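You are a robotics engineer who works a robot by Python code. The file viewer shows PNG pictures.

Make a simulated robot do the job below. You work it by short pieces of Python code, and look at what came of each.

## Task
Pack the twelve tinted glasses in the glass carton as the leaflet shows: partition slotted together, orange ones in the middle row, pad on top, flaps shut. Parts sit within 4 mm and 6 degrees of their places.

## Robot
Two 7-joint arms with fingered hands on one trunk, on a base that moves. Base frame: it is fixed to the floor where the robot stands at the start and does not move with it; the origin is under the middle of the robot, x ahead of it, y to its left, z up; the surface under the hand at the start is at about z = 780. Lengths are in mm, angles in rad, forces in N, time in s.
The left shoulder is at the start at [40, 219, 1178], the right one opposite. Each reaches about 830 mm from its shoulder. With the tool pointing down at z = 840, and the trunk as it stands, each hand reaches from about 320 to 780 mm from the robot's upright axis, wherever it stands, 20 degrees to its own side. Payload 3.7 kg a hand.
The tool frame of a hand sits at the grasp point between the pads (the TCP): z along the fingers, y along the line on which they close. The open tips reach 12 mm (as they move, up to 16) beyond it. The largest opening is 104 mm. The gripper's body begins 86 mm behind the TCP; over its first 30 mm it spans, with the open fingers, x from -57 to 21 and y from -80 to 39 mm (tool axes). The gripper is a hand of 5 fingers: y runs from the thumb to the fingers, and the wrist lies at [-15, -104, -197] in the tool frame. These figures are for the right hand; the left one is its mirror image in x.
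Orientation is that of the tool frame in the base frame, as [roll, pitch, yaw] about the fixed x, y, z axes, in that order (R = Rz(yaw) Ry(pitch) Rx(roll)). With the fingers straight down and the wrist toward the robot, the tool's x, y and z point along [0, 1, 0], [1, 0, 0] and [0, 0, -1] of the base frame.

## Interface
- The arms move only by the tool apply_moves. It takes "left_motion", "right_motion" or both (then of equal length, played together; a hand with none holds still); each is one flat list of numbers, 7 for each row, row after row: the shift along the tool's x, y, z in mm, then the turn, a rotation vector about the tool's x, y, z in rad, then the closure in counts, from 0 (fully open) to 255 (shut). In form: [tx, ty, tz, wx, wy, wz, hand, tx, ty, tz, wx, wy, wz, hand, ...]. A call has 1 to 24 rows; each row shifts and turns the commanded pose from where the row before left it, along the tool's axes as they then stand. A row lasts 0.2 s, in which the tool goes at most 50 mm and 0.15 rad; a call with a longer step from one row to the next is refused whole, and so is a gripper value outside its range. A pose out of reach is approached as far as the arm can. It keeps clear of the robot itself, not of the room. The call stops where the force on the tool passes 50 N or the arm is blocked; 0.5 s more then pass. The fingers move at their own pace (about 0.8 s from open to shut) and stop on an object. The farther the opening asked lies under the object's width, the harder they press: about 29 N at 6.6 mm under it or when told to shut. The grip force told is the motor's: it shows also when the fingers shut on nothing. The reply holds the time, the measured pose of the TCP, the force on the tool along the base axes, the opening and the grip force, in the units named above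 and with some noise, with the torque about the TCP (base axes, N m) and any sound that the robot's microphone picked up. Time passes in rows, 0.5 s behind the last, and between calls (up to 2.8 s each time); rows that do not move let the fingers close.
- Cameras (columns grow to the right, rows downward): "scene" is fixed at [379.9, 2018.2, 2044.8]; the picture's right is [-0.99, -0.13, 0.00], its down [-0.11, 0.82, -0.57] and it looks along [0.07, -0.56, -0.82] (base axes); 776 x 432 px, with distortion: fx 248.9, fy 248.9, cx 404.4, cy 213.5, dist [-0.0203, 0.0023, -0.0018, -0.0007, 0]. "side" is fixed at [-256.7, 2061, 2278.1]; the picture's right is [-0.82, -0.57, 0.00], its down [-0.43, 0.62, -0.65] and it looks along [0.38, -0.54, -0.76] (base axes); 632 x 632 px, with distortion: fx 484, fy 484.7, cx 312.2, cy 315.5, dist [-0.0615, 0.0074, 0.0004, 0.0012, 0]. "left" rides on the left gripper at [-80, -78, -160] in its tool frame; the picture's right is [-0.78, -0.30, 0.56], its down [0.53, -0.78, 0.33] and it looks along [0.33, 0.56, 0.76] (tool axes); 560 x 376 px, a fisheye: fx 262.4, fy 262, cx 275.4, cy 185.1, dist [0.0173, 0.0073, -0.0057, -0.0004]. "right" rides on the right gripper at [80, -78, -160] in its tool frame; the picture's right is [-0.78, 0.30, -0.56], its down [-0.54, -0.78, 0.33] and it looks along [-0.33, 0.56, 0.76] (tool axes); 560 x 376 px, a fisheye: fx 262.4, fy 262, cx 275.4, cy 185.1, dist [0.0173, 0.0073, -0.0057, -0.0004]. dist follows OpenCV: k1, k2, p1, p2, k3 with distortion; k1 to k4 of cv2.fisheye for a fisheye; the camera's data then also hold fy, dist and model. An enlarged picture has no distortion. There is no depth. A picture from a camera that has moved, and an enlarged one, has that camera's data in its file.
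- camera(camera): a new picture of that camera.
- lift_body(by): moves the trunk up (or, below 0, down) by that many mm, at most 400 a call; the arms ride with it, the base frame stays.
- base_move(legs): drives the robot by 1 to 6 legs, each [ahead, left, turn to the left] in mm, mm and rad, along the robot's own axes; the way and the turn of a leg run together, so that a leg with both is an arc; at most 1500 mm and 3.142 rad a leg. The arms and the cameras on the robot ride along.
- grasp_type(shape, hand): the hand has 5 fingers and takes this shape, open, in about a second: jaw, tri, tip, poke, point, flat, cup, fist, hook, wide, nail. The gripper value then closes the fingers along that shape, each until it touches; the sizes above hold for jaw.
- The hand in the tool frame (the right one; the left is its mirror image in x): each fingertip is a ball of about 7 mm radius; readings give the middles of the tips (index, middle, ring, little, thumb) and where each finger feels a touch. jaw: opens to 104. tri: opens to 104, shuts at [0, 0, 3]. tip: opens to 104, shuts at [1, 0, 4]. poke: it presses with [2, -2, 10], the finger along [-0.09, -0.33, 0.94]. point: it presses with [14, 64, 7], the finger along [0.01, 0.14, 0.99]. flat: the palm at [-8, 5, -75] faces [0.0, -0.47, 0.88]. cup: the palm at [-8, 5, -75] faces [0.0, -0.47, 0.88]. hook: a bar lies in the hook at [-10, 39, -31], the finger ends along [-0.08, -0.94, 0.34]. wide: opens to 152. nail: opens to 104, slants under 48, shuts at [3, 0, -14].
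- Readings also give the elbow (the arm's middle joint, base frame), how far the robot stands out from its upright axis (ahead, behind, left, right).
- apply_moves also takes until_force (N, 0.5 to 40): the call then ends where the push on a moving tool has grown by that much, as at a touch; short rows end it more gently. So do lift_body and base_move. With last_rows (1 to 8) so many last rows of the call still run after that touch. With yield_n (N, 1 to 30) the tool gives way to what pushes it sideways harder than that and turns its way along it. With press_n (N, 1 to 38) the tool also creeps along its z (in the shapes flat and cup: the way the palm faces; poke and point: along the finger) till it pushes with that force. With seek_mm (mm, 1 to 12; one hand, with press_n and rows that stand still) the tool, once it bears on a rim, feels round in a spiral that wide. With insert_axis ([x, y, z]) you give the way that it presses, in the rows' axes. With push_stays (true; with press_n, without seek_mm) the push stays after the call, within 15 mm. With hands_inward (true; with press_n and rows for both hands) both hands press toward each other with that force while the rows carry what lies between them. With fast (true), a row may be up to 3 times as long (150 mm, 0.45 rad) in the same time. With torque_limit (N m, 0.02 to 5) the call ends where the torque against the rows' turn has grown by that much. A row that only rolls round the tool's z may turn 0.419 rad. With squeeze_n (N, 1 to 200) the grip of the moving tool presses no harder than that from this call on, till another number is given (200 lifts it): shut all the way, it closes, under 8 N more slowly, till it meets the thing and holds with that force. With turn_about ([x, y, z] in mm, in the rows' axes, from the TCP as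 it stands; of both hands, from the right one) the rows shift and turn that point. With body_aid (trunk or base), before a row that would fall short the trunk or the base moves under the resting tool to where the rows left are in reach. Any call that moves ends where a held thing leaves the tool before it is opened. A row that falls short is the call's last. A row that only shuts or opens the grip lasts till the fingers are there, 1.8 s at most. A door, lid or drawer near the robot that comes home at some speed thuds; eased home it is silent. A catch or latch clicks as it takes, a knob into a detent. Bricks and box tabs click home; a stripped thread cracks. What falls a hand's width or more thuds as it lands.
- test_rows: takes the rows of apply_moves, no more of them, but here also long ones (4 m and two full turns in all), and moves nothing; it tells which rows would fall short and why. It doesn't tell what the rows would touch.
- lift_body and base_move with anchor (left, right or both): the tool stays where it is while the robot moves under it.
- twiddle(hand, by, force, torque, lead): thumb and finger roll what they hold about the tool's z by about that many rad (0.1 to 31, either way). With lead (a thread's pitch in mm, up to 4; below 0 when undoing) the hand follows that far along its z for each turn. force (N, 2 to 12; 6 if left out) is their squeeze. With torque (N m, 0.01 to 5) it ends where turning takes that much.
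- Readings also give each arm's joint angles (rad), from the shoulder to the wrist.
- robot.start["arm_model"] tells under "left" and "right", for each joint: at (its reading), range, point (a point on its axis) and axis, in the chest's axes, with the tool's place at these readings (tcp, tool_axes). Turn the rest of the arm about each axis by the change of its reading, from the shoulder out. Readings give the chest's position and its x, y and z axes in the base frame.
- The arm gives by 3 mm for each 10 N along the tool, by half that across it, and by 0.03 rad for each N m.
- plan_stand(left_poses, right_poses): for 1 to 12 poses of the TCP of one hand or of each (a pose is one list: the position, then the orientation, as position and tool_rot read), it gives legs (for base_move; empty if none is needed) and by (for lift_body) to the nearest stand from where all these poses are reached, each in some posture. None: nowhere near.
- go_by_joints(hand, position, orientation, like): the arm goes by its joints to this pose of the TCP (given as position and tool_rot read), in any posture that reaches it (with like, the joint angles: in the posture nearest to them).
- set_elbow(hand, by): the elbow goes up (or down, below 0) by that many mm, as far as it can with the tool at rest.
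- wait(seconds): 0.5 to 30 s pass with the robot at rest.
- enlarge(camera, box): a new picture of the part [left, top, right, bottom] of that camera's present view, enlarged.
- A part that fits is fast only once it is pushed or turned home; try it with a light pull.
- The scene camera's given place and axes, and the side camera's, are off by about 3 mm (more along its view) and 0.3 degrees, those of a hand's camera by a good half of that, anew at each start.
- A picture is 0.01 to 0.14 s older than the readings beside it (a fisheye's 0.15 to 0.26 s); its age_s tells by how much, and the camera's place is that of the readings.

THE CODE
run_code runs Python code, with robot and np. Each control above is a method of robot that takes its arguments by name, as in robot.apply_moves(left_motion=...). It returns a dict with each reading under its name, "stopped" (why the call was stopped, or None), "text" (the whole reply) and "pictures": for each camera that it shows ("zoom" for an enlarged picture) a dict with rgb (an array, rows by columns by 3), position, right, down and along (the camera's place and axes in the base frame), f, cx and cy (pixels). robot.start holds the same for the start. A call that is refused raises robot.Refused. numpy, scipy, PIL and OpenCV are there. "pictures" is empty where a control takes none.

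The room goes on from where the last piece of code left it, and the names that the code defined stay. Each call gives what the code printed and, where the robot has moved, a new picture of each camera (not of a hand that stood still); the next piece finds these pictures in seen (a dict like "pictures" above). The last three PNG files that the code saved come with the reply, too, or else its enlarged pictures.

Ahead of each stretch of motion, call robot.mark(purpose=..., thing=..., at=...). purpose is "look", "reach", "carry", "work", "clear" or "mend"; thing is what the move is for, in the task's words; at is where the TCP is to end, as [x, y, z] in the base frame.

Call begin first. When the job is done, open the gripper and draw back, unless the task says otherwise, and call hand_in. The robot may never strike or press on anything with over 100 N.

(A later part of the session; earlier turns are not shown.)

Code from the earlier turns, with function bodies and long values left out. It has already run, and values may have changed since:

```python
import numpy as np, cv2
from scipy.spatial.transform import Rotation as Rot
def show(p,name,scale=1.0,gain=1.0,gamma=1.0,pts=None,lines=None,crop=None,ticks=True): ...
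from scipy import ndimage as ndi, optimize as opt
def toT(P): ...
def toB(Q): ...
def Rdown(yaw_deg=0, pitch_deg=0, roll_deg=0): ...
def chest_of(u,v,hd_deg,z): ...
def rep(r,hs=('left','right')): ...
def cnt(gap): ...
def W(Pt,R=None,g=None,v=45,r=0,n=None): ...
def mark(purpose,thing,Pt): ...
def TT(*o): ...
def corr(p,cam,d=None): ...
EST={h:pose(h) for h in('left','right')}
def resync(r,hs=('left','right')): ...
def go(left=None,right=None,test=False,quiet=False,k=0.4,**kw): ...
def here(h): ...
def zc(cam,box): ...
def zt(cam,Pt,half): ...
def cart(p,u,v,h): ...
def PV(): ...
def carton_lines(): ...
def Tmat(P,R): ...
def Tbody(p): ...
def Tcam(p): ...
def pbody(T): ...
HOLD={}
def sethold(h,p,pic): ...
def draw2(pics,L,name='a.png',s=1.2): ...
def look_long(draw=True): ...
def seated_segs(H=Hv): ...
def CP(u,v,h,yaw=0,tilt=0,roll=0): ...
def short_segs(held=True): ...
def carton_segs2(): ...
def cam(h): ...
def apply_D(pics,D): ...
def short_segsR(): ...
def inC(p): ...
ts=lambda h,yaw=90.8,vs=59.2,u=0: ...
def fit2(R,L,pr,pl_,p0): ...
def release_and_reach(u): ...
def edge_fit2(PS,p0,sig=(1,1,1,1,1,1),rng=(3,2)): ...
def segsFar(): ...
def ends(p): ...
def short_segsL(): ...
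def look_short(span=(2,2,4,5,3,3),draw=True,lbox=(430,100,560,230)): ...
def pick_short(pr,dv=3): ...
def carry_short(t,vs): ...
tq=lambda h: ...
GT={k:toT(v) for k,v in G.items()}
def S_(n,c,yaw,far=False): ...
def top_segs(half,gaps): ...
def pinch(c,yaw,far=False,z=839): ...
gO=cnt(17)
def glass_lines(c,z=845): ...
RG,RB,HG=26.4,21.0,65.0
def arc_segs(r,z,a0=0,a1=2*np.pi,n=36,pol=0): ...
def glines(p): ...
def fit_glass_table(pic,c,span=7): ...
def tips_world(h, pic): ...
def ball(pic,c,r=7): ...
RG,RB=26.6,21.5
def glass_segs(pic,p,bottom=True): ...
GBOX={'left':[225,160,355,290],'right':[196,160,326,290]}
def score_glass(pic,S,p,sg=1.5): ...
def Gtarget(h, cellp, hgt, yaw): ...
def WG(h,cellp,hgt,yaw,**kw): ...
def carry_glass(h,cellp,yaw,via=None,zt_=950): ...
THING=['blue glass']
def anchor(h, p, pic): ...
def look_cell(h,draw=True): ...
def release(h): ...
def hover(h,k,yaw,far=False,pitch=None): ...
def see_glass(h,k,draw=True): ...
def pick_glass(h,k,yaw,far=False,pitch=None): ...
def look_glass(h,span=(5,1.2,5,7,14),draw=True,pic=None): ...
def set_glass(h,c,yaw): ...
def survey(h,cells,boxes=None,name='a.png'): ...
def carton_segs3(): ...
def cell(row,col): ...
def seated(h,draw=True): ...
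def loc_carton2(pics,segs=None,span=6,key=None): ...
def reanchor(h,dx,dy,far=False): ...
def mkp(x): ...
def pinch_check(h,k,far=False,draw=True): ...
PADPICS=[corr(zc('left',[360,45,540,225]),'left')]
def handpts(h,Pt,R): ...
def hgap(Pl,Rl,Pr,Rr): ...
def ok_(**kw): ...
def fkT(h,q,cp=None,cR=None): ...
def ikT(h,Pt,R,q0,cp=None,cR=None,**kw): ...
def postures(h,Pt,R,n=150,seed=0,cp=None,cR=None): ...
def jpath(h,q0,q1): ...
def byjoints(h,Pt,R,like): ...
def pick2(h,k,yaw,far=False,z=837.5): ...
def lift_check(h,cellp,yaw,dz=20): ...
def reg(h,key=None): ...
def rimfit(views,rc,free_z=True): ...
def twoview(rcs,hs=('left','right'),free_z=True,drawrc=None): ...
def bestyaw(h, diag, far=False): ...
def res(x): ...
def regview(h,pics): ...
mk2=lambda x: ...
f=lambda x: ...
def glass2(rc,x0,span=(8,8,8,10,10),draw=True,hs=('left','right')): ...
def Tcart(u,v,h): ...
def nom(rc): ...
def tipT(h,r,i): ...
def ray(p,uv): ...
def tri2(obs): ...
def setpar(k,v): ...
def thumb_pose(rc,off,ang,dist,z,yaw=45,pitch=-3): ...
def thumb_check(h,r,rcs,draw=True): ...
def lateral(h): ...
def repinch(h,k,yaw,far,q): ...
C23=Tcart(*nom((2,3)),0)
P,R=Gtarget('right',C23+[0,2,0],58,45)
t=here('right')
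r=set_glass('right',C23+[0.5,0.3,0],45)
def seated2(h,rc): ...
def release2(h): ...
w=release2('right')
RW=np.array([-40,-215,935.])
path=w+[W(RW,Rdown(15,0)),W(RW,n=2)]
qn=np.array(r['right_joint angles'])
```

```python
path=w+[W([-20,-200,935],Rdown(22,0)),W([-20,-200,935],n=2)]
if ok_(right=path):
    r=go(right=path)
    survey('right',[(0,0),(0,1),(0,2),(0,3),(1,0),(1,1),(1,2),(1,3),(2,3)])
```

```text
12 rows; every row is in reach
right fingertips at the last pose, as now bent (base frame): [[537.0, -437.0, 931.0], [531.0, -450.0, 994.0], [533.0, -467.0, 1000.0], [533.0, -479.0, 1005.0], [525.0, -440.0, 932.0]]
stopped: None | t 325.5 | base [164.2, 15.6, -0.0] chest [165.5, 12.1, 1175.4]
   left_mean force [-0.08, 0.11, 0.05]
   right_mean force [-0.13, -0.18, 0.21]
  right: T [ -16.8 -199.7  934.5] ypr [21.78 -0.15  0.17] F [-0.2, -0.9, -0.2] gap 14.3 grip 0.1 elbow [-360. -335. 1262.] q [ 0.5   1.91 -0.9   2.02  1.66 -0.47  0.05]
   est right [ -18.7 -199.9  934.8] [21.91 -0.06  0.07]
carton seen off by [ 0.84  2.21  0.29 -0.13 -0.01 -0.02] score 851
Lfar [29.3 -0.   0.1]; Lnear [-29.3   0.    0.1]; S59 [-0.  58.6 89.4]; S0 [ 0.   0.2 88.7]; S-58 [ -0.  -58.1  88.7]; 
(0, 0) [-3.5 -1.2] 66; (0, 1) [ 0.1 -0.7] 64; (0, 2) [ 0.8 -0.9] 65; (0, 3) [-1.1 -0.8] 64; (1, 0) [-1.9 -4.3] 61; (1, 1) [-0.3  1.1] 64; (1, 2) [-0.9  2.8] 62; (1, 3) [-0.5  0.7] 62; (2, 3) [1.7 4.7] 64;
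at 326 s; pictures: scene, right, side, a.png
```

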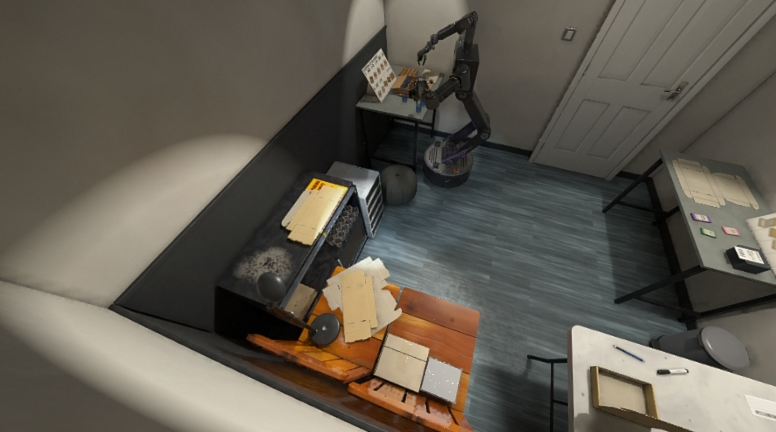

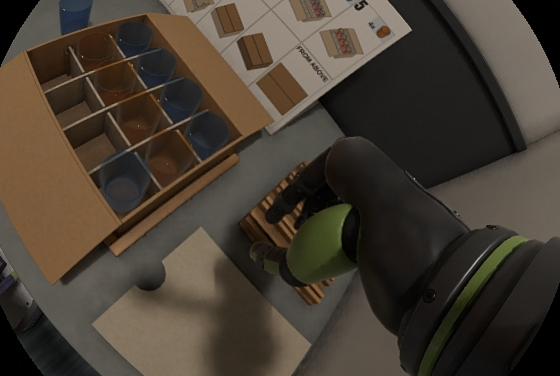

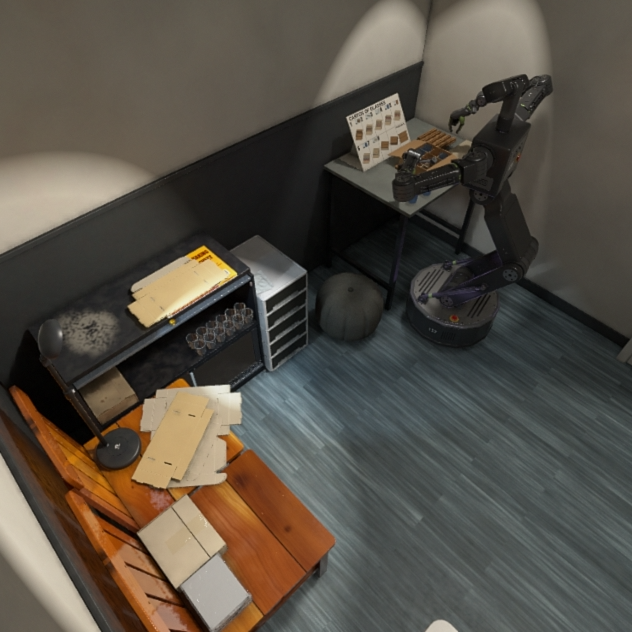

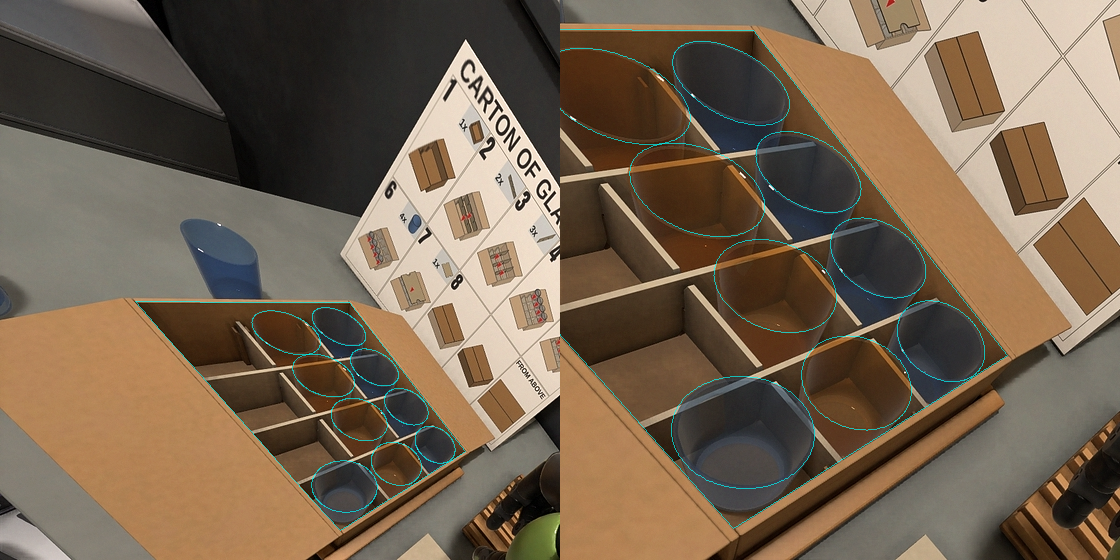

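```python
path=hover('left','b2',-45,True)
if ok_(left=path):
    mark('reach',THING[0],pinch(GT['b2'],-45,True)); r=go(left=path)
    if see_glass('left','b2'):
        ok=pick2('left','b2',-45,far=True,z=839); print(ok); q=lateral('left')
```

```text
6 rows; every row is in reach
left fingertips at the last pose, as now bent (base frame): [[525.0, 45.0, 861.0], [522.0, 64.0, 913.0], [535.0, 75.0, 921.0], [544.0, 82.0, 928.0], [507.0, 72.0, 863.0]]
stopped: None | t 327.0 | base [164.2, 15.6, -0.0] chest [165.4, 12.5, 1176.1]
   left_mean force [0.01, 0.42, 0.31]
   right_mean force [0.33, -0.37, -0.14]
  left: T [-134.9  288.3  866.3] ypr [-44.91  -3.01   0.17] F [0.3, -0.2, -0.2] gap 17.6 grip 0.0 elbow [-290.  641. 1090.] q [ 1.22  0.75 -1.6   2.23  0.87 -1.01  0.62]
   est left [-134.7  288.4  866.1] [-44.96  -3.01   0.07]
n per pic [235] inl 129
b2 seen [-153.7  306.7  780.1] was [-152.2  306.2] use [-154.1  307.4]
touch [[-0.8, 2.5, 4.2], None, None, None, [0.4, -0.8, 1.9]] gap 1.5 grip 10.1 tips [-1.3, 6.5, 3.2] [0.5, -6.5, 1.7]
at pinch [2.3 0.3] 100
True
pinch point in glass [ 3.2 22.8 56.5]
at 331 s; pictures: scene, left, side, b.png, a.png
```

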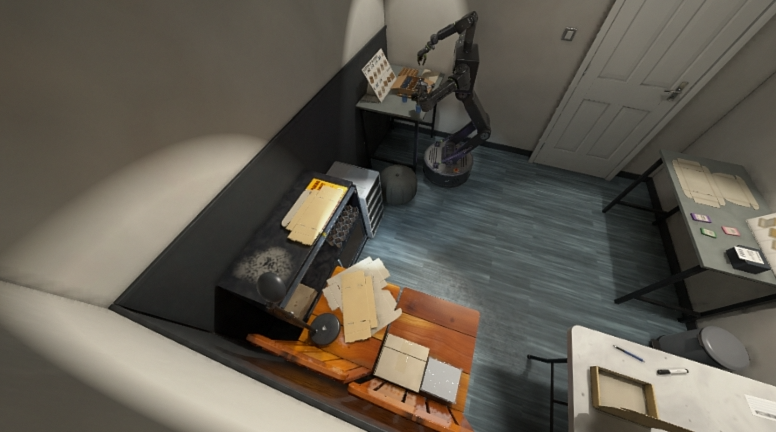

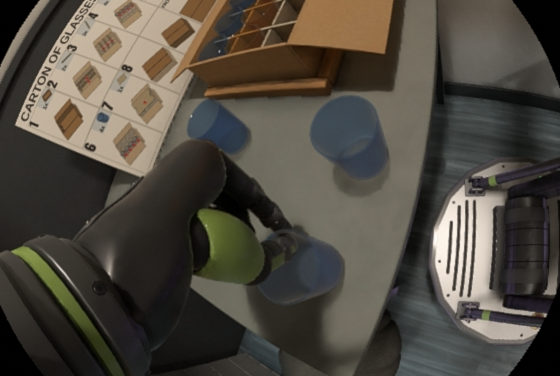

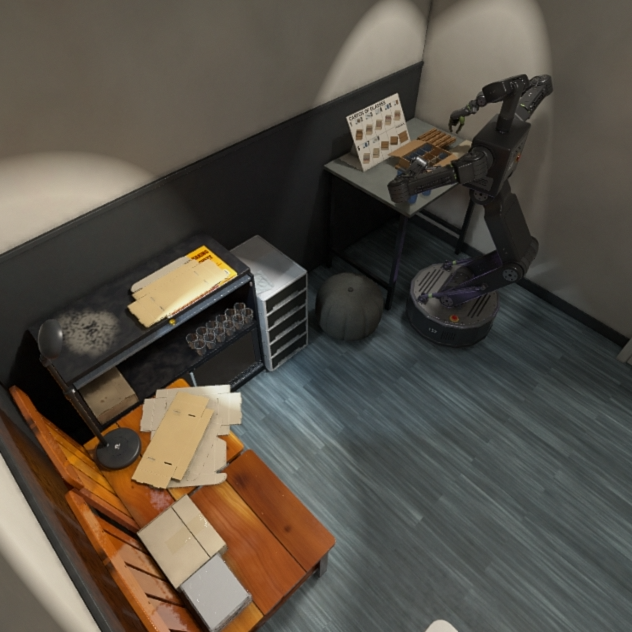

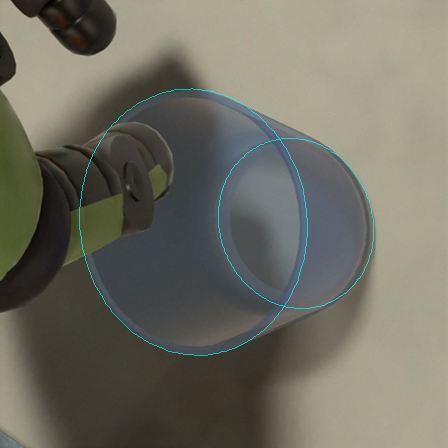

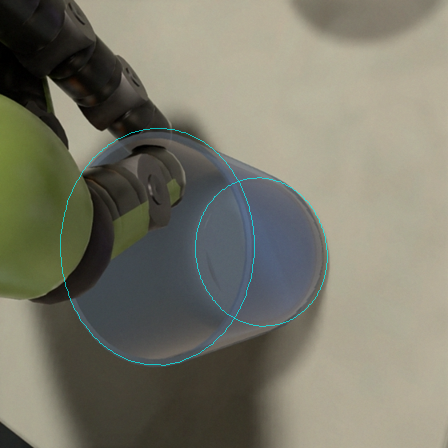

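```python
C22=Tcart(*nom((2,2)),0)
lift_check('left',C22,-45)
print((np.linalg.inv(HOLD['left'])@np.array([-0.5,0,2.5,1]))[:3].round(1), bestyaw('left',-45,True))
```

```text
touch [[-0.5, 1.7, 4.7], None, None, None, [0.3, -0.6, 2.2]] gap 1.5 tips [-1.3, 6.5, 3.2] [0.5, -6.5, 1.7]
glass [-154.8  306.1  802.3] tilt 2.1 | since pick [ 0.  -0.6  0.8 -2.2 -0.2] score 99
rim over TCP 8.2
[ 0.9 23.7 54.2] -41.788443068401925
at 332 s; pictures: scene, left, side, a.png
```

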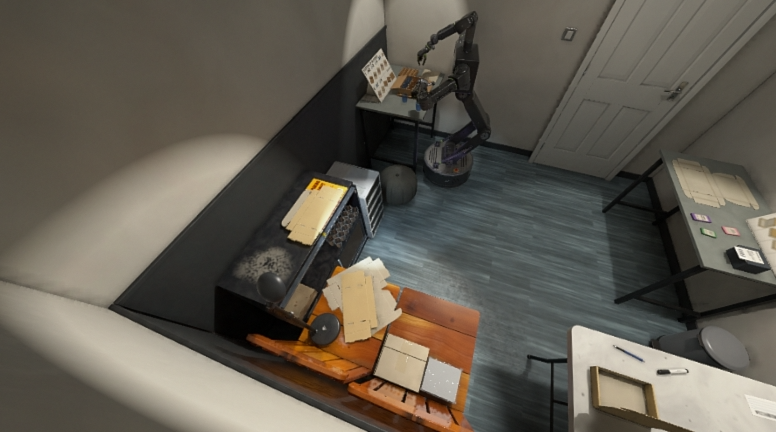

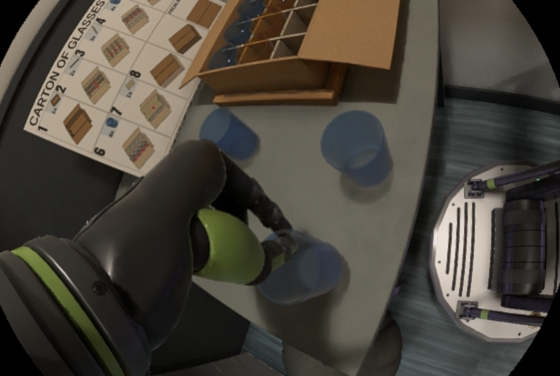

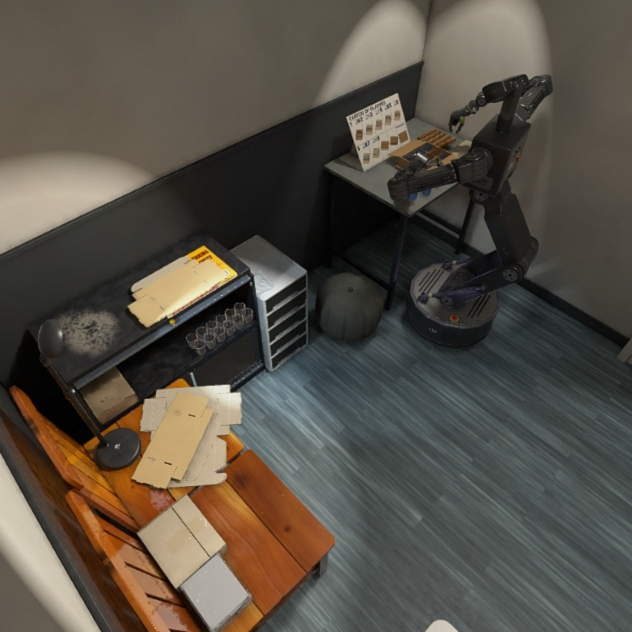

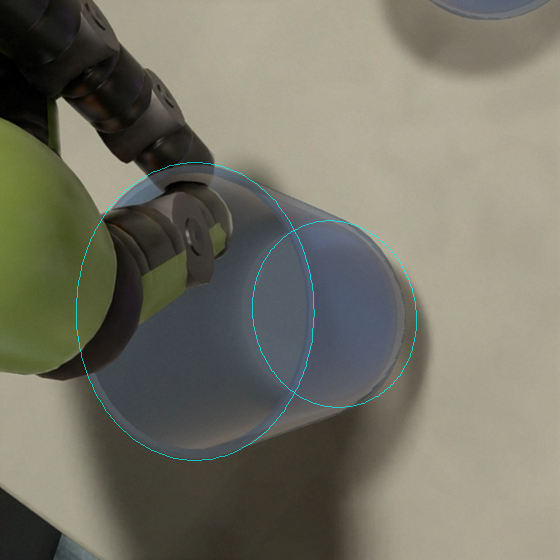

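```python
def carry2(h,c,yaw,zt_=943):
    P,R=Gtarget(h,c,58,yaw); t=here(h); o='right' if h=='left' else 'left'
    path=[W([t[0],t[1],zt_],v=22,r=30),W([P[0],P[1],zt_],R,v=36,r=25),W(P,R,v=14),W(P,R,n=2)]
    g=min(hgap([P[0],P[1],z],R,here('right'),EST['right'][1]) for z in(843,900,zt_)); print('hand gap',round(g))
    if g>25 and ok_(**{h:path+[W(P-[0,0,60])]}): return go(**{h:path})
def held2(h,rc,span=(5,5,5,8,8)):
    o='right'; boxes=[[250,120,420,290],[230,220,400,376]]
    z=loc_carton2([zc(h,GBOX[h])]+[zc(h,b) for b in boxes],carton_segs3(),span=6,key=h)[0]
    T0=Tcam(z)@HOLD[h+'c']; zr=regview(o,[corr(zt(o,toT((T0@[0,0,35,1])[:3]),48),o)])[0]
    Tr=T0@Tmat([0,0,HG],np.eye(3)); mk=lambda x:Tr@Tmat(x[:3],Rot.from_euler('YX',x[3:5],degrees=True).as_matrix())@Tmat([0,0,-HG],np.eye(3))
    Vs=[z,zr]; Ss=[glass_segs(v,pbody(T0)) for v in Vs]; f=lambda x:-sum(score_glass(v,S,pbody(mk(x)),1.3) for v,S in zip(Vs,Ss))
    s=opt.differential_evolution(f,[(-a,a) for a in span],popsize=20,maxiter=70,seed=0,polish=False); s=opt.minimize(f,s.x,method='Nelder-Mead'); T=mk(s.x); p=pbody(T)
    sethold(h,p,z); Tc=np.linalg.inv(Tbody(CP(0,0,0)))@T; n0=np.array([*nom(rc),0])
    print('moved',s.x.round(1),'base',(Tc[:3,3]-n0).round(1),'rim',((Tc@[0,0,HG,1])[:3]-n0).round(1),'score',round(-s.fun),'rim over TCP',round(HG-(np.linalg.inv(HOLD[h])@np.array([0,0,0,1.]))[2],1))
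    draw2(Vs,glines(p)+carton_lines()[:1],'a.png',s=1.3); return Vs
r=carry2('left',C22+[0,1,0],-43)
if r: Vs=held2('left',(2,2))
```

```text
hand gap 55
21 rows; left hand would fall short: row 15, 20, 21 (row 15: joint 2 at its end (1 is at the shoulder); short by 6.0 mm and 0.0 rad; no clear posture reaches the last pose from here; it does with the base -71.0 mm ahead and -71.0 to the left; it does with the tool turned by [-0.209, -0.157, -0.017] rad about the base axes; with body_aid the robot looks for a place from which the rows are in reach)
left fingertips at the last pose, as now bent (base frame): [[548.0, -295.0, 834.0], [550.0, -287.0, 898.0], [563.0, -275.0, 905.0], [572.0, -268.0, 910.0], [541.0, -283.0, 837.0]]
at 332 s; pictures: scene, side
```

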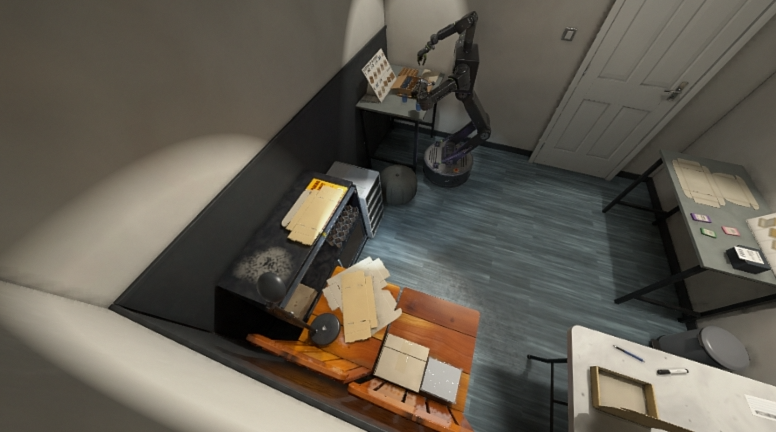

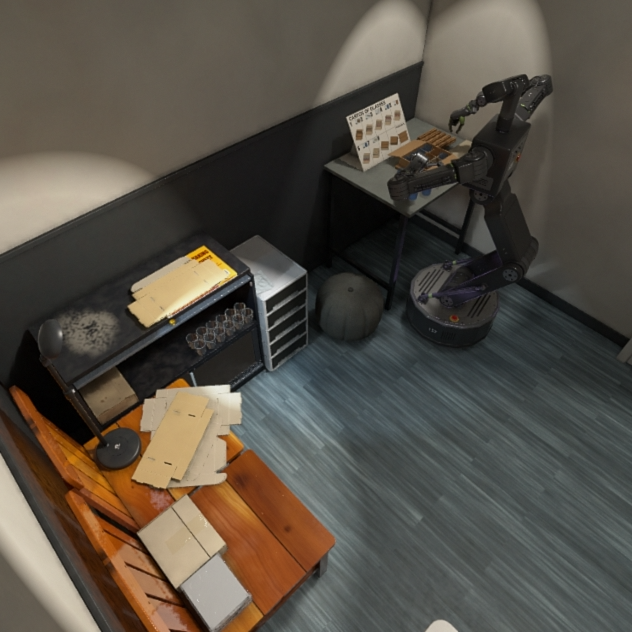

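```python
pr=regview('right',[zc('right',[85,205,255,375]),zc('right',[155,206,325,376])])
PADPICS_R=pr
show(pr[0],'a.png',1.3,gain=2.2); show(PADPICS[0],'b.png',1.3,gain=1.6); show(PADPICS[1],'c.png',1.3,gain=1.6)
```

```text
carton seen off by [ 0.9   1.58  0.08 -0.17 -0.01 -0.02] score 851
at 332 s; pictures: a.png, b.png, c.png
```

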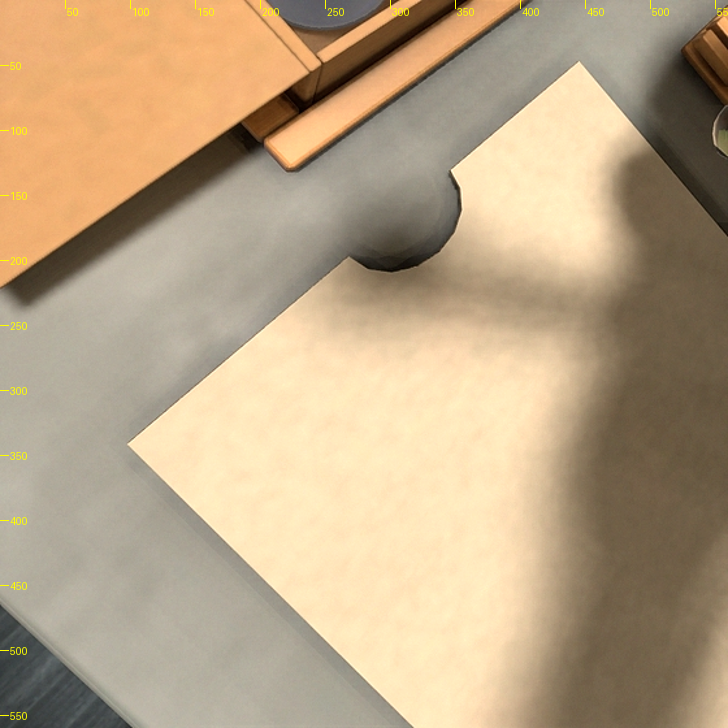

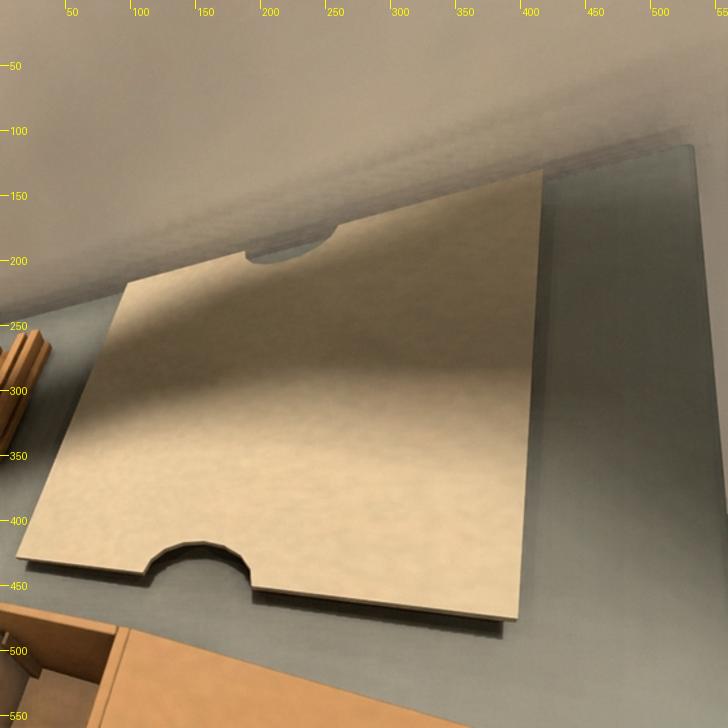

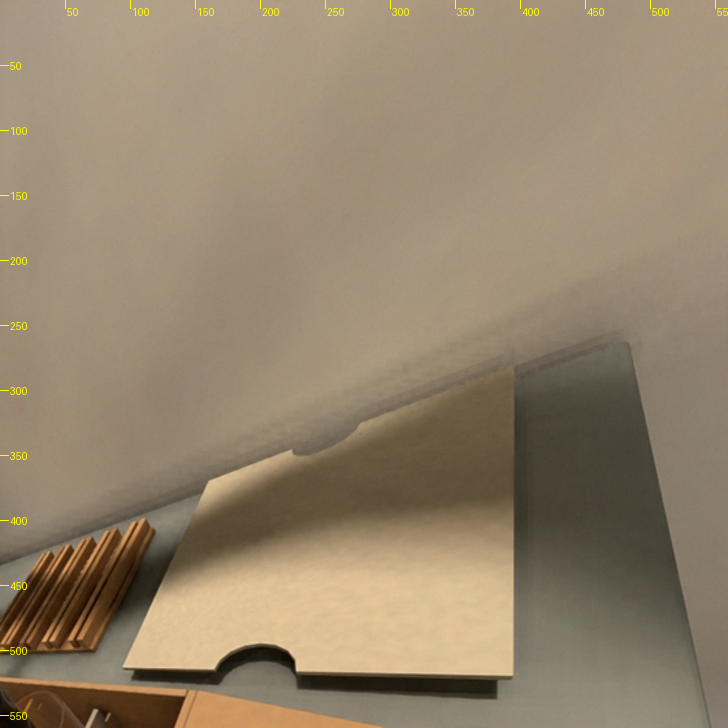

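```python
A,B,C=pr[0],PADPICS[0],PADPICS[1]; k=1/1.3
obs={'farL':[(A,(579,61)),(B,(17,557)),(C,(123,667))],'nearL':[(A,(127,444)),(B,(518,618)),(C,(513,676))],
'nL1':[(A,(450,171)),(B,(143,572)),(C,(215,670))],'nL2':[(A,(349,257)),(B,(251,586)),(C,(296,672))],
'farR':[(B,(128,283)),(C,(209,481))],'nearR':[(B,(543,169)),(C,(514,366))],'nR1':[(B,(245,251)),(C,(292,450))],'nR2':[(B,(338,225)),(C,(360,422))]}
for n,o in obs.items():
    X,e=tri2([(p,np.array(uv)*k) for p,uv in o]); print(n,X.round(1),e)
def onplane(p,uv,z):
    o,d=ray(p,uv); return toT(o+d*(z-o[2])/d[2])
for z_ in(797,800,803):
    print(z_,[ (n,onplane(B,np.array(dict((id(p),uv) for p,uv in obs[n])[id(B)])*k,z_)[:2].round(1).tolist()) for n in ('farL','nearL','farR','nearR','nR1','nR2')])
for uv in [(450,171),(459,188),(462,207),(457,232),(441,254),(418,267),(391,271),(367,267),(349,257)]: print(onplane(A,np.array(uv)*k,800).round(1))
print('table corner',tri2([(B,np.array((692,145))*k),(C,np.array((628,343))*k)]),onplane(B,np.array((692,145))*k,780))
```

```text
farL [  -2.1 -171.6  803.2] [0.6, 1.4, 1.0]
nearL [-169.2 -172.8  800.7] [1.0, 1.4, 0.5]
nL1 [ -65.6 -172.3  801.5] [0.9, 1.4, 0.6]
nL2 [-104.8 -172.6  800.6] [1.0, 1.5, 0.6]
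farR [  -5.1 -384.8  810.8] [0.8, 0.8]
nearR [-166.8 -388.3  807.2] [0.6, 0.6]
nR1 [ -66.3 -386.9  808.8] [0.7, 0.7]
nR2 [-105.4 -379.8  813.5] [0.7, 0.7]
797 [('farL', [1.7, -173.4]), ('nearL', [-168.4, -173.8]), ('farR', [4.5, -405.6]), ('nearR', [-167.1, -403.9]), ('nR1', [-61.4, -404.8]), ('nR2', [-101.7, -404.8])]
800 [('farL', [-0.1, -171.8]), ('nearL', [-168.1, -172.2]), ('farR', [2.6, -401.0]), ('nearR', [-166.8, -399.4]), ('nR1', [-62.5, -400.2]), ('nR2', [-102.3, -400.3])]
803 [('farL', [-2.0, -170.2]), ('nearL', [-167.8, -170.6]), ('farR', [0.7, -396.4]), ('nearR', [-166.5, -394.8]), ('nR1', [-63.5, -395.7]), ('nR2', [-102.8, -395.7])]
[ -66.1 -172.8  800. ]
[ -67.6 -179.9  800. ]
[ -70.9 -186.   800. ]
[ -77.4 -191.6  800. ]
[ -85.6 -193.6  800. ]
[ -93.3 -191.5  800. ]
[ -99.8 -186.2  800. ]
[-103.9 -179.7  800. ]
[-105.7 -173.1  800. ]
table corner (array([-203.97442355, -405.31722724,  788.20992134]), [0.7, 0.7]) [-205.2659261  -417.51502789  780.        ]
at 332 s; pictures: none, as the robot has not moved
```

```python
TIPP={'right':np.array([14,63,0.]),'left':np.array([-14,63,0.])}
def tcp_for(h,F,R): return toT(toB(np.array(F,float))-R@TIPP[h])
def padposes(yl,yr,pl=-6,pr=-4):
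    Rl,Rr=Rdown(yl,pl),Rdown(yr,pr); L=[];Rr_=[]
    for c in([-85,-286,797],[-85,-286,890],[4,0,890],[4,0,847]):
        L.append((tcp_for('left',np.array(c)+[0,100.5,0],Rl),Rl)); Rr_.append((tcp_for('right',np.array(c)-[0,100.5,0],Rr),Rr))
    return L,Rr_
ql=np.array(r0['left_joint angles']) if 'r0' in dir() and isinstance(r0,dict) and 'left_joint angles' in r0 else np.array([1.22,0.75,-1.6,2.23,0.87,-1.01,0.62])
ql=np.array([1.22,0.75,-1.6,2.23,0.87,-1.01,0.62]); qr=np.array([0.5,1.91,-0.9,2.02,1.66,-0.47,0.05])
RGs={h:np.array(robot.start['arm_model'][h]['range']) for h in('left','right')}
def follow(h,q,poses,cp,cR,n=4):
    out=[]; P0,R0,_=fkT(h,q,cp,cR)
    for P1,R1 in poses:
        w=Rot.from_matrix(R1@R0.T).as_rotvec()
        for s in np.linspace(0,1,n+1)[1:]:
            q,e,er=ikT(h,P0+(np.array(P1)-P0)*s,Rot.from_rotvec(w*s).as_matrix()@R0,q,cp,cR,it=25)
        m=np.minimum(q-RGs[h][:,0],RGs[h][:,1]-q); out.append((e,m.min(),int(m.argmin())+1,fkT(h,q,cp,cR)[2][3],q)); P0,R0=np.array(P1,float),R1
    return out
Rf=Rdown(-45,-3)
Lg=[([-37,-47,943],Rf),([-37,-47,843],Rf),([-142,183,943],Rf),([-142,183,839],Rf),([28,182,839],Rf)]
for st in [(-472,176,11.45),(-490,165,0),(-500,160,-10),(-520,160,-10),(-520,150,-20),(-480,165,-5)]:
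    cp,cR=chest_of(*st,1176); L,Rp=padposes(-60,-62)
    a=follow('left',ql,Lg+L[2:0:-1]+L[:1]+L[1:],cp,cR); b=follow('right',qr,Rp[1:2]+Rp,cp,cR)
    sh=toT(cp+cR@np.array([37.6,-221,0]))
    print(st,'rsh',sh[:2].round(0)); print('  L',[(round(e),round(m,2),j) for e,m,j,_,_ in a]); print('  R',[(round(e),round(m,2),j,round(E[1])) for e,m,j,E,_ in b])
```

```text
(-472, 176, 11.45) rsh [-391.  -33.]
  L [(24, np.float64(0.02), 2), (32, np.float64(0.02), 2), (0, np.float64(0.32), 4), (0, np.float64(0.43), 4), (0, np.float64(0.59), 2), (0, np.float64(0.59), 2), (149, np.float64(0.02), 2), (166, np.float64(0.02), 2), (150, np.float64(0.02), 2), (0, np.float64(0.58), 2), (0, np.float64(0.57), 2)]
  R [(0, np.float64(0.36), 4, -332), (0, np.float64(0.49), 4, -343), (0, np.float64(0.36), 4, -332), (4, np.float64(0.02), 6, -257), (0, np.float64(0.09), 6, -255)]
(-490, 165, 0) rsh [-452.  -56.]
  L [(0, np.float64(0.25), 2), (0, np.float64(0.24), 2), (0, np.float64(0.21), 4), (0, np.float64(0.32), 4), (0, np.float64(0.86), 2), (0, np.float64(0.84), 4), (9, np.float64(0.02), 2), (28, np.float64(0.02), 2), (9, np.float64(0.02), 2), (0, np.float64(0.84), 4), (0, np.float64(0.85), 2)]
  R [(0, np.float64(0.47), 4, -370), (0, np.float64(0.6), 4, -366), (0, np.float64(0.47), 4, -370), (3, np.float64(0.02), 6, -244), (0, np.float64(0.09), 6, -242)]
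(-500, 160, -10) rsh [-501.  -64.]
  L [(0, np.float64(0.48), 2), (0, np.float64(0.47), 2), (0, np.float64(0.1), 4), (0, np.float64(0.21), 4), (0, np.float64(0.82), 4), (0, np.float64(0.7), 4), (0, np.float64(0.24), 2), (0, np.float64(0.21), 2), (0, np.float64(0.24), 2), (0, np.float64(0.7), 4), (0, np.float64(0.75), 4)]
  R [(0, np.float64(0.39), 6, -357), (0, np.float64(0.59), 6, -344), (0, np.float64(0.39), 6, -357), (4, np.float64(0.02), 6, -222), (0, np.float64(0.09), 6, -219)]
(-520, 160, -10) rsh [-521.  -64.]
  L [(0, np.float64(0.47), 2), (0, np.float64(0.46), 2), (0, np.float64(0.16), 4), (0, np.float64(0.27), 4), (0, np.float64(0.9), 4), (0, np.float64(0.79), 4), (0, np.float64(0.24), 2), (0, np.float64(0.2), 2), (0, np.float64(0.24), 2), (0, np.float64(0.79), 4), (0, np.float64(0.83), 4)]
  R [(0, np.float64(0.37), 6, -349), (0, np.float64(0.57), 6, -335), (0, np.float64(0.37), 6, -349), (5, np.float64(0.02), 6, -206), (0, np.float64(0.09), 6, -204)]
(-520, 150, -20) rsh [-560.  -71.]
  L [(0, np.float64(0.74), 2), (0, np.float64(0.72), 2), (5, np.float64(0.02), 4), (0, np.float64(0.13), 4), (0, np.float64(0.72), 4), (0, np.float64(0.61), 4), (0, np.float64(0.5), 2), (0, np.float64(0.46), 2), (0, np.float64(0.5), 2), (0, np.float64(0.61), 4), (0, np.float64(0.65), 4)]
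  R [(0, np.float64(0.3), 6, -325), (0, np.float64(0.51), 6, -309), (0, np.float64(0.3), 6, -325), (5, np.float64(0.02), 6, -164), (0, np.float64(0.09), 6, -162)]
(-480, 165, -5) rsh [-462.  -58.]
  L [(0, np.float64(0.36), 2), (0, np.float64(0.35), 2), (0, np.float64(0.11), 4), (0, np.float64(0.22), 4), (0, np.float64(0.82), 4), (0, np.float64(0.71), 4), (0, np.float64(0.12), 2), (0, np.float64(0.09), 2), (0, np.float64(0.12), 2), (0, np.float64(0.71), 4), (0, np.float64(0.76), 4)]
  R [(0, np.float64(0.49), 4, -370), (0, np.float64(0.62), 4, -363), (0, np.float64(0.49), 4, -370), (3, np.float64(0.02), 6, -241), (0, np.float64(0.09), 6, -239)]
at 332 s; pictures: none, as the robot has not moved
```

```python
import io,contextlib
CUR=(-472,176,11.45)
def emu(st,poses):
    cp,cR=chest_of(*st,1176); c0,R0=chest_of(*CUR,1176); M=R0@cR.T
    return [W(toT(c0+M@(toB(np.array(P,float))-cp)),M@R) for P,R in poses]
def tq(**kw):
    b=io.StringIO()
    with contextlib.redirect_stdout(b): x=go(test=True,**kw)
    return [l[:150] for l in x['text'].split('\n') if 'short' in l] or 'ok'
for st in [(-500,165,-8),(-510,175,-12),(-480,185,-15)]:
    for yr in(-45,-55,-65):
        L,Rp=padposes(-60,yr)
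        print(st,yr,tq(right=emu(st,Rp[1:2]+Rp)))
    for yl in(-45,-60,-75):
        L,Rp=padposes(yl,-55); t=here('left')
        print(st,'left',yl,tq(left=[W([t[0],t[1],943])]+emu(st,Lg[:4]+[([-142,183,943],Rf),([28,182,900],Rf)]+L[1:2]+L)))
```

```text
(-500, 165, -8) -45 ok
(-500, 165, -8) -55 ok
(-500, 165, -8) -65 ok
(-500, 165, -8) left -45 ok
(-500, 165, -8) left -60 ok
(-500, 165, -8) left -75 ok
(-510, 175, -12) -45 ok
(-510, 175, -12) -55 ok
(-510, 175, -12) -65 ok
(-510, 175, -12) left -45 ok
(-510, 175, -12) left -60 ok
(-510, 175, -12) left -75 ok
(-480, 185, -15) -45 ok
(-480, 185, -15) -55 ok
(-480, 185, -15) -65 ok
(-480, 185, -15) left -45 ok
(-480, 185, -15) left -60 ok
(-480, 185, -15) left -75 ok
at 332 s; pictures: scene, side
```

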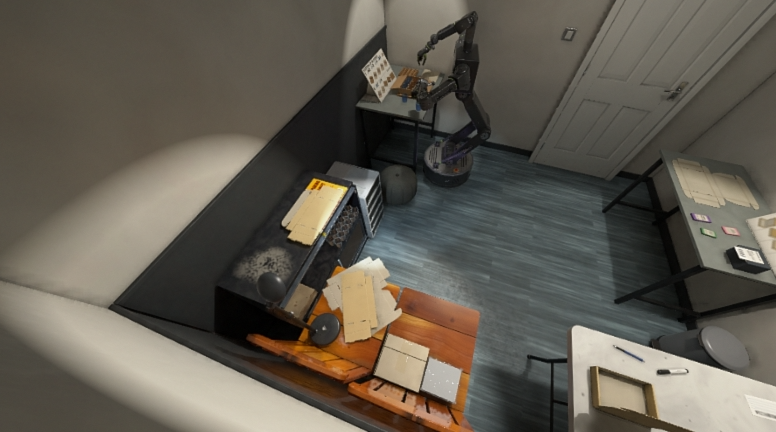

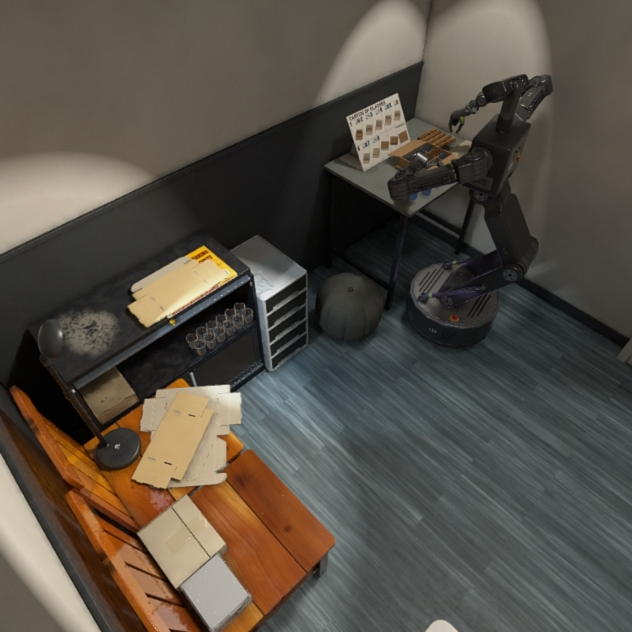

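```python
t=here('left'); mark('carry',THING[0],Gtarget('left',C22,0,-43)[0])
r=go(left=[W([t[0],t[1],943],v=22)],quiet=True); print(r['stopped'],r.get('left_touch'))
r=robot.base_move(legs=[[-33,0,-0.374]],anchor='right'); resync(r); rep(r,('left','right'))
x,y,hd=r['robot x, y, heading']; print(toT(np.array([x,y,0.])), np.degrees(hd)+11.45)
p,z=look_glass('left',span=(5,1.5,7,8,14)); print('rim over TCP',round(HG-(np.linalg.inv(HOLD['left'])@np.array([0,0,0,1.]))[2],1))
```

```text
None [[-1.5, 2.1, 3.2], None, None, None, [-0.7, -1.4, 2.6]]
stopped: None | t 336.6 | base [131.1, 21.4, -0.375] chest [134.4, 18.6, 1174.8]
   left_touch [[-0.3, 2.2, 3.5], None, None, None, [-0.5, -1.3, 1.3]]
  left: T [-151.2  157.6  941.2] ypr [-66.56  -2.96   0.23] F [-0.1, 1.2, -0.4] gap 1.5 grip 10.0 elbow [-152.  544. 1138.] q [ 1.4   0.77 -1.52  2.31  1.1  -1.11  0.63]
  right: T [ -18.3 -200.7  935.5] ypr [21.37 -0.32 -0.11] F [-0.2, 0.9, 0.4] gap 14.3 grip 0.1 elbow [-384. -318. 1058.] q [ 0.87  0.93 -0.7   1.66  1.22 -1.21 -0.06]
[-504.92008691  175.66293244    0.        ] -10.035917317405872
glass [-159.3  179.4  884.7] tilt 1.8 | since pick [ 0.2 -0.4  0.6 -1.7  0.5] score 107
rim over TCP 8.8
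at 337 s; pictures: scene, left, side, a.png
```

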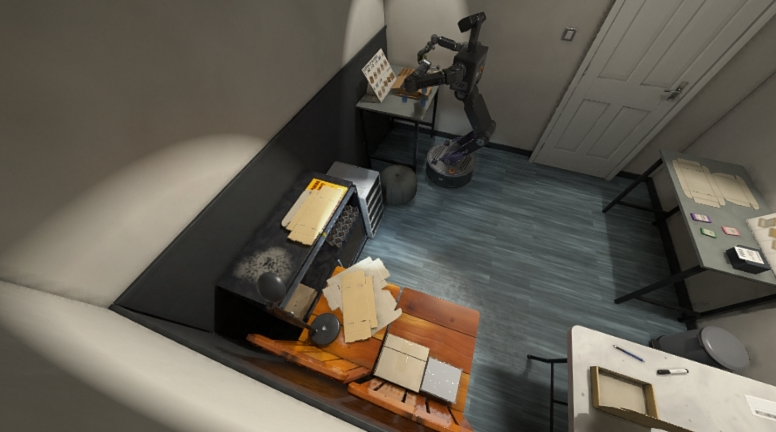

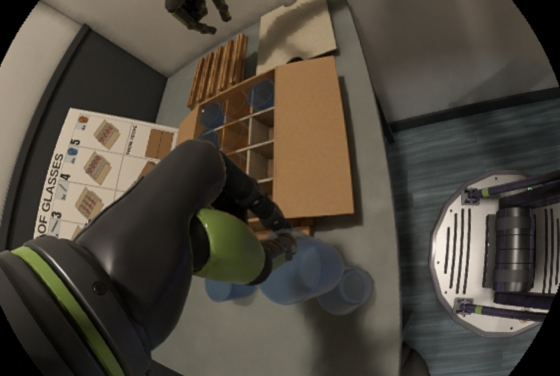

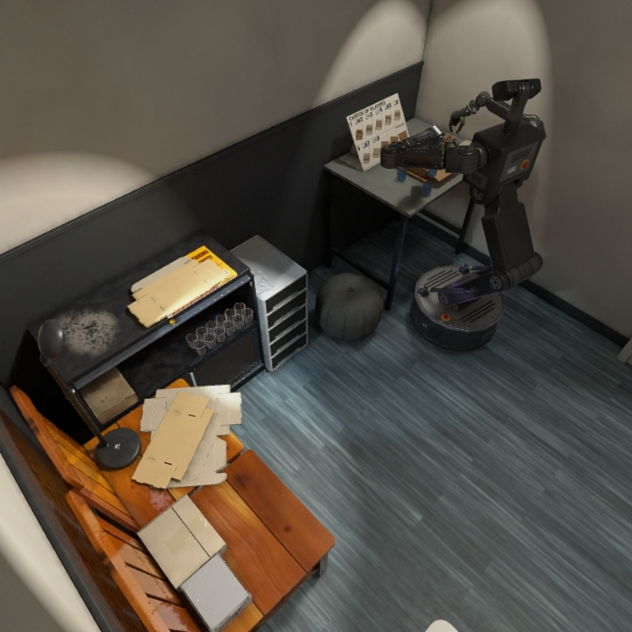

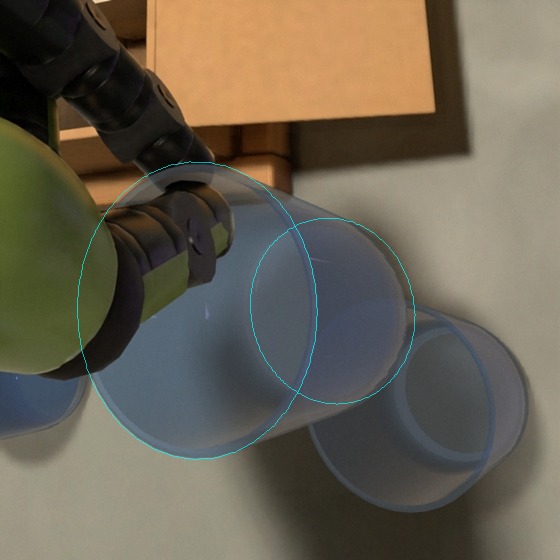

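```python
CP0=np.array(r['chest position']); CR0=np.array(r['chest axes']).T; CUR=(-505,175.7,-10.04)
P,R=Gtarget('left',C22+[0,1,0],58,-43)
path=[W([P[0],P[1],941],R,v=36,r=25),W(P,R,v=14),W(P,R,n=2)]
if ok_(left=path+[W(P-[0,0,60])]):
    r=go(left=path); Vs=held2('left',(2,2))
```

```text
14 rows; every row is in reach
left fingertips at the last pose, as now bent (base frame): [[547.0, -295.0, 834.0], [550.0, -288.0, 898.0], [563.0, -277.0, 905.0], [572.0, -269.0, 910.0], [540.0, -284.0, 837.0]]
stopped: None | t 339.1 | base [131.2, 21.4, -0.375] chest [134.8, 16.8, 1175.0]
   left_mean force [0.09, 0.03, -0.74]
   left_touch [[-1.0, 1.5, 4.4], None, None, None, [-1.3, -1.2, 2.2]]
   right_mean force [-0.23, -0.23, -0.47]
  left: T [-38.  -47.6 898.3] ypr [-42.91  -3.58   1.89] F [0.8, 1.2, -1.1] gap 1.5 grip 10.2 elbow [-121.  320. 1116.] q [ 1.38  0.02 -1.56  1.42  0.91 -1.19  0.91]
   est left [-38.6 -47.5 898.2] [-42.93  -3.56   1.91]
carton seen off by [-1.64  3.07  1.91 -0.11 -0.01 -0.01] score 497
carton seen off by [-1.12  0.91  1.11  0.04 -0.   -0.01] score 465
moved [ 0.1 -0.2  0.8  0.7  0.2] base [ 2.6 -3.  56.4] rim [  1.9  -3.5 121.4] score 217 rim over TCP 7.2
at 339 s; pictures: scene, left, side, a.png
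```

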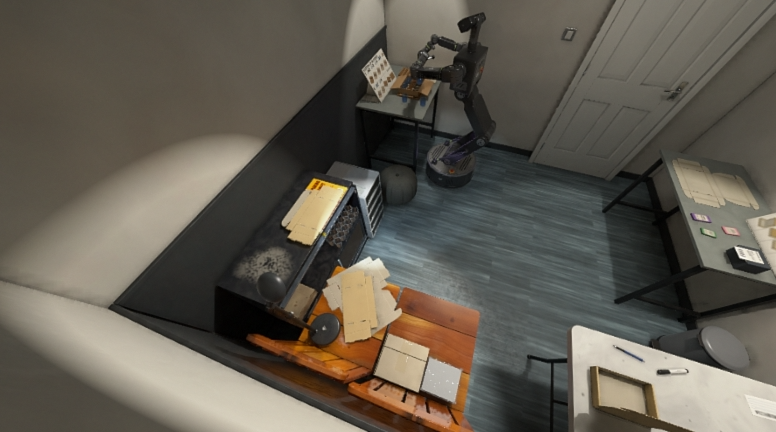

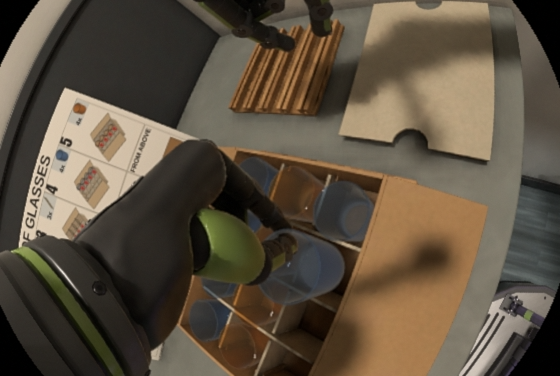

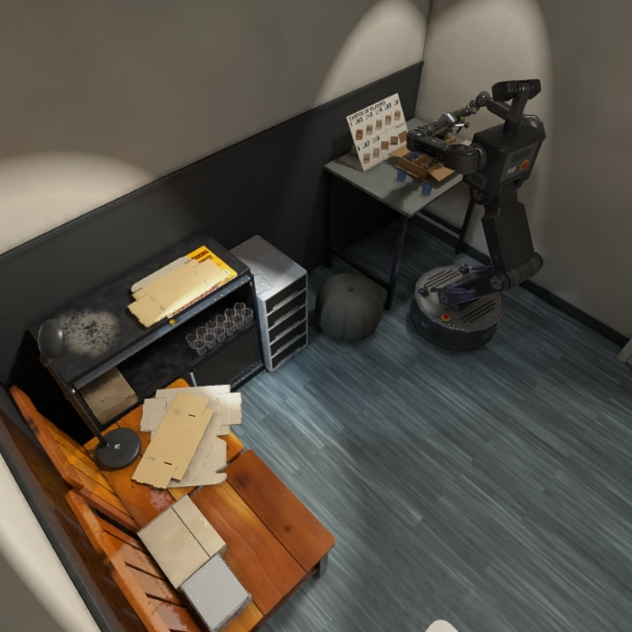

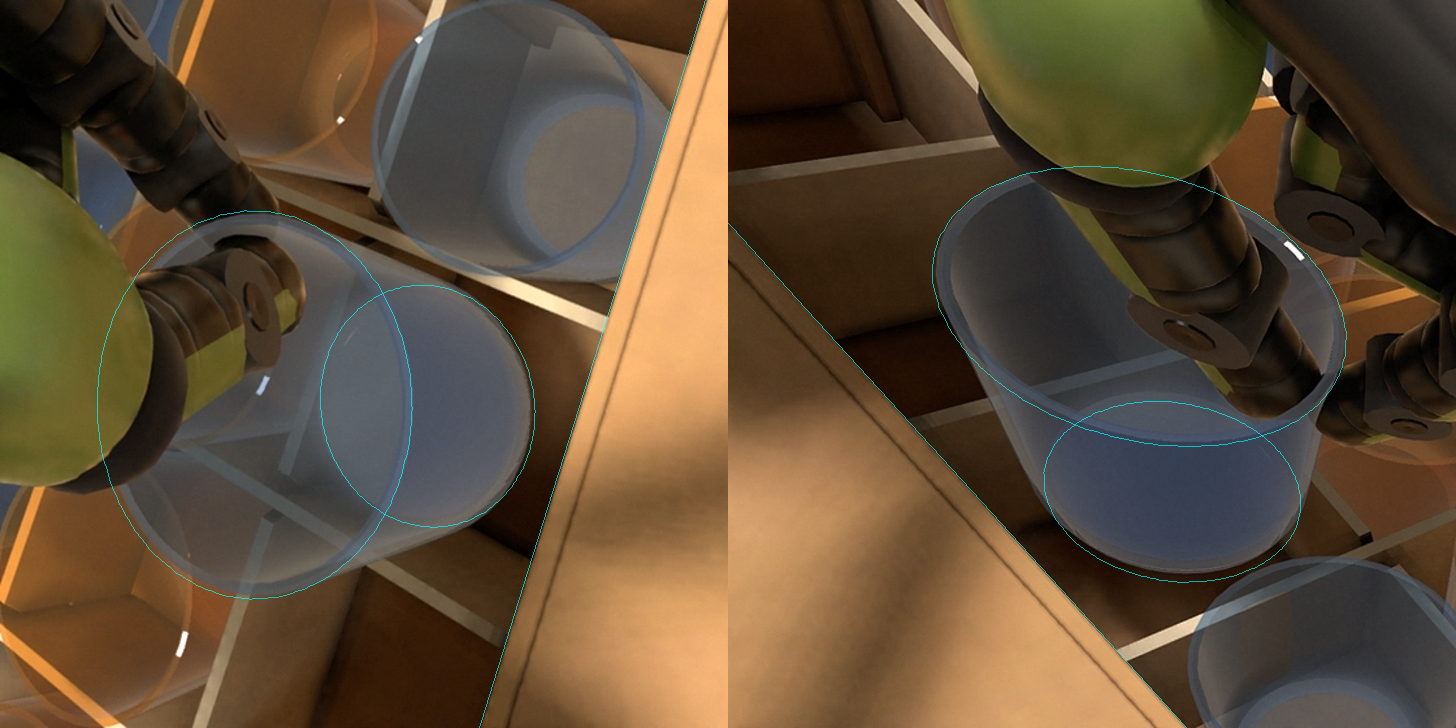

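```python
V=twoview([(2,3),(1,3)])
PADPICS.append(regview('left',[zc('left',[330,0,510,180])])[0])
r=set_glass('left',C22+[-0.2,1.8,0],-43)
Vs=held2('left',(2,2),span=(4,4,4,5,5))
```

```text
carton seen off by [ 0.08  3.25 -1.85 -0.75 -0.01 -0.  ] score 514
carton seen off by [-1.1   0.93  1.03  0.05 -0.   -0.01] score 466
(2, 3) [0.8 2.7 3.9] 90
(1, 3) [-0.9  0.1  0.4] 91
carton seen off by [ 0.16  3.3  -1.96 -0.78 -0.01 -0.  ] score 515
stopped: stopped in row 17 (left hand): the force on the tool changed by as much as was asked; the commanded pose now lies on the row's line, as far along as the tool got | t 343.0 | base [131.2, 21.4, -0.375] chest [134.5, 16.5, 1176.0]
   left_touch [[-0.5, 2.1, 4.1], None, None, None, [-0.5, -0.6, 1.8]]
  left: T [-41.3 -42.2 841.6] ypr [-42.89  -3.59   1.26] F [-0.8, -1.5, -0.3] gap 1.9 grip 9.5 elbow [-127.  320. 1087.] q [ 1.28  0.04 -1.62  1.39  0.82 -1.09  0.94]
   est left [-41.3 -42.2 841.6] [-42.89  -3.59   1.26]
carton seen off by [ 0.55  6.27 -2.99 -0.18  0.   -0.  ] score 229
carton seen off by [-1.18  0.97  1.91  0.04 -0.   -0.  ] score 432
moved [-0.5  0.5 -0.5  3.2  4. ] base [3.8 0.4 4. ] rim [-2.1  0.8 68.8] score 178 rim over TCP 12.6
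at 343 s; pictures: scene, left, side, a.png
```

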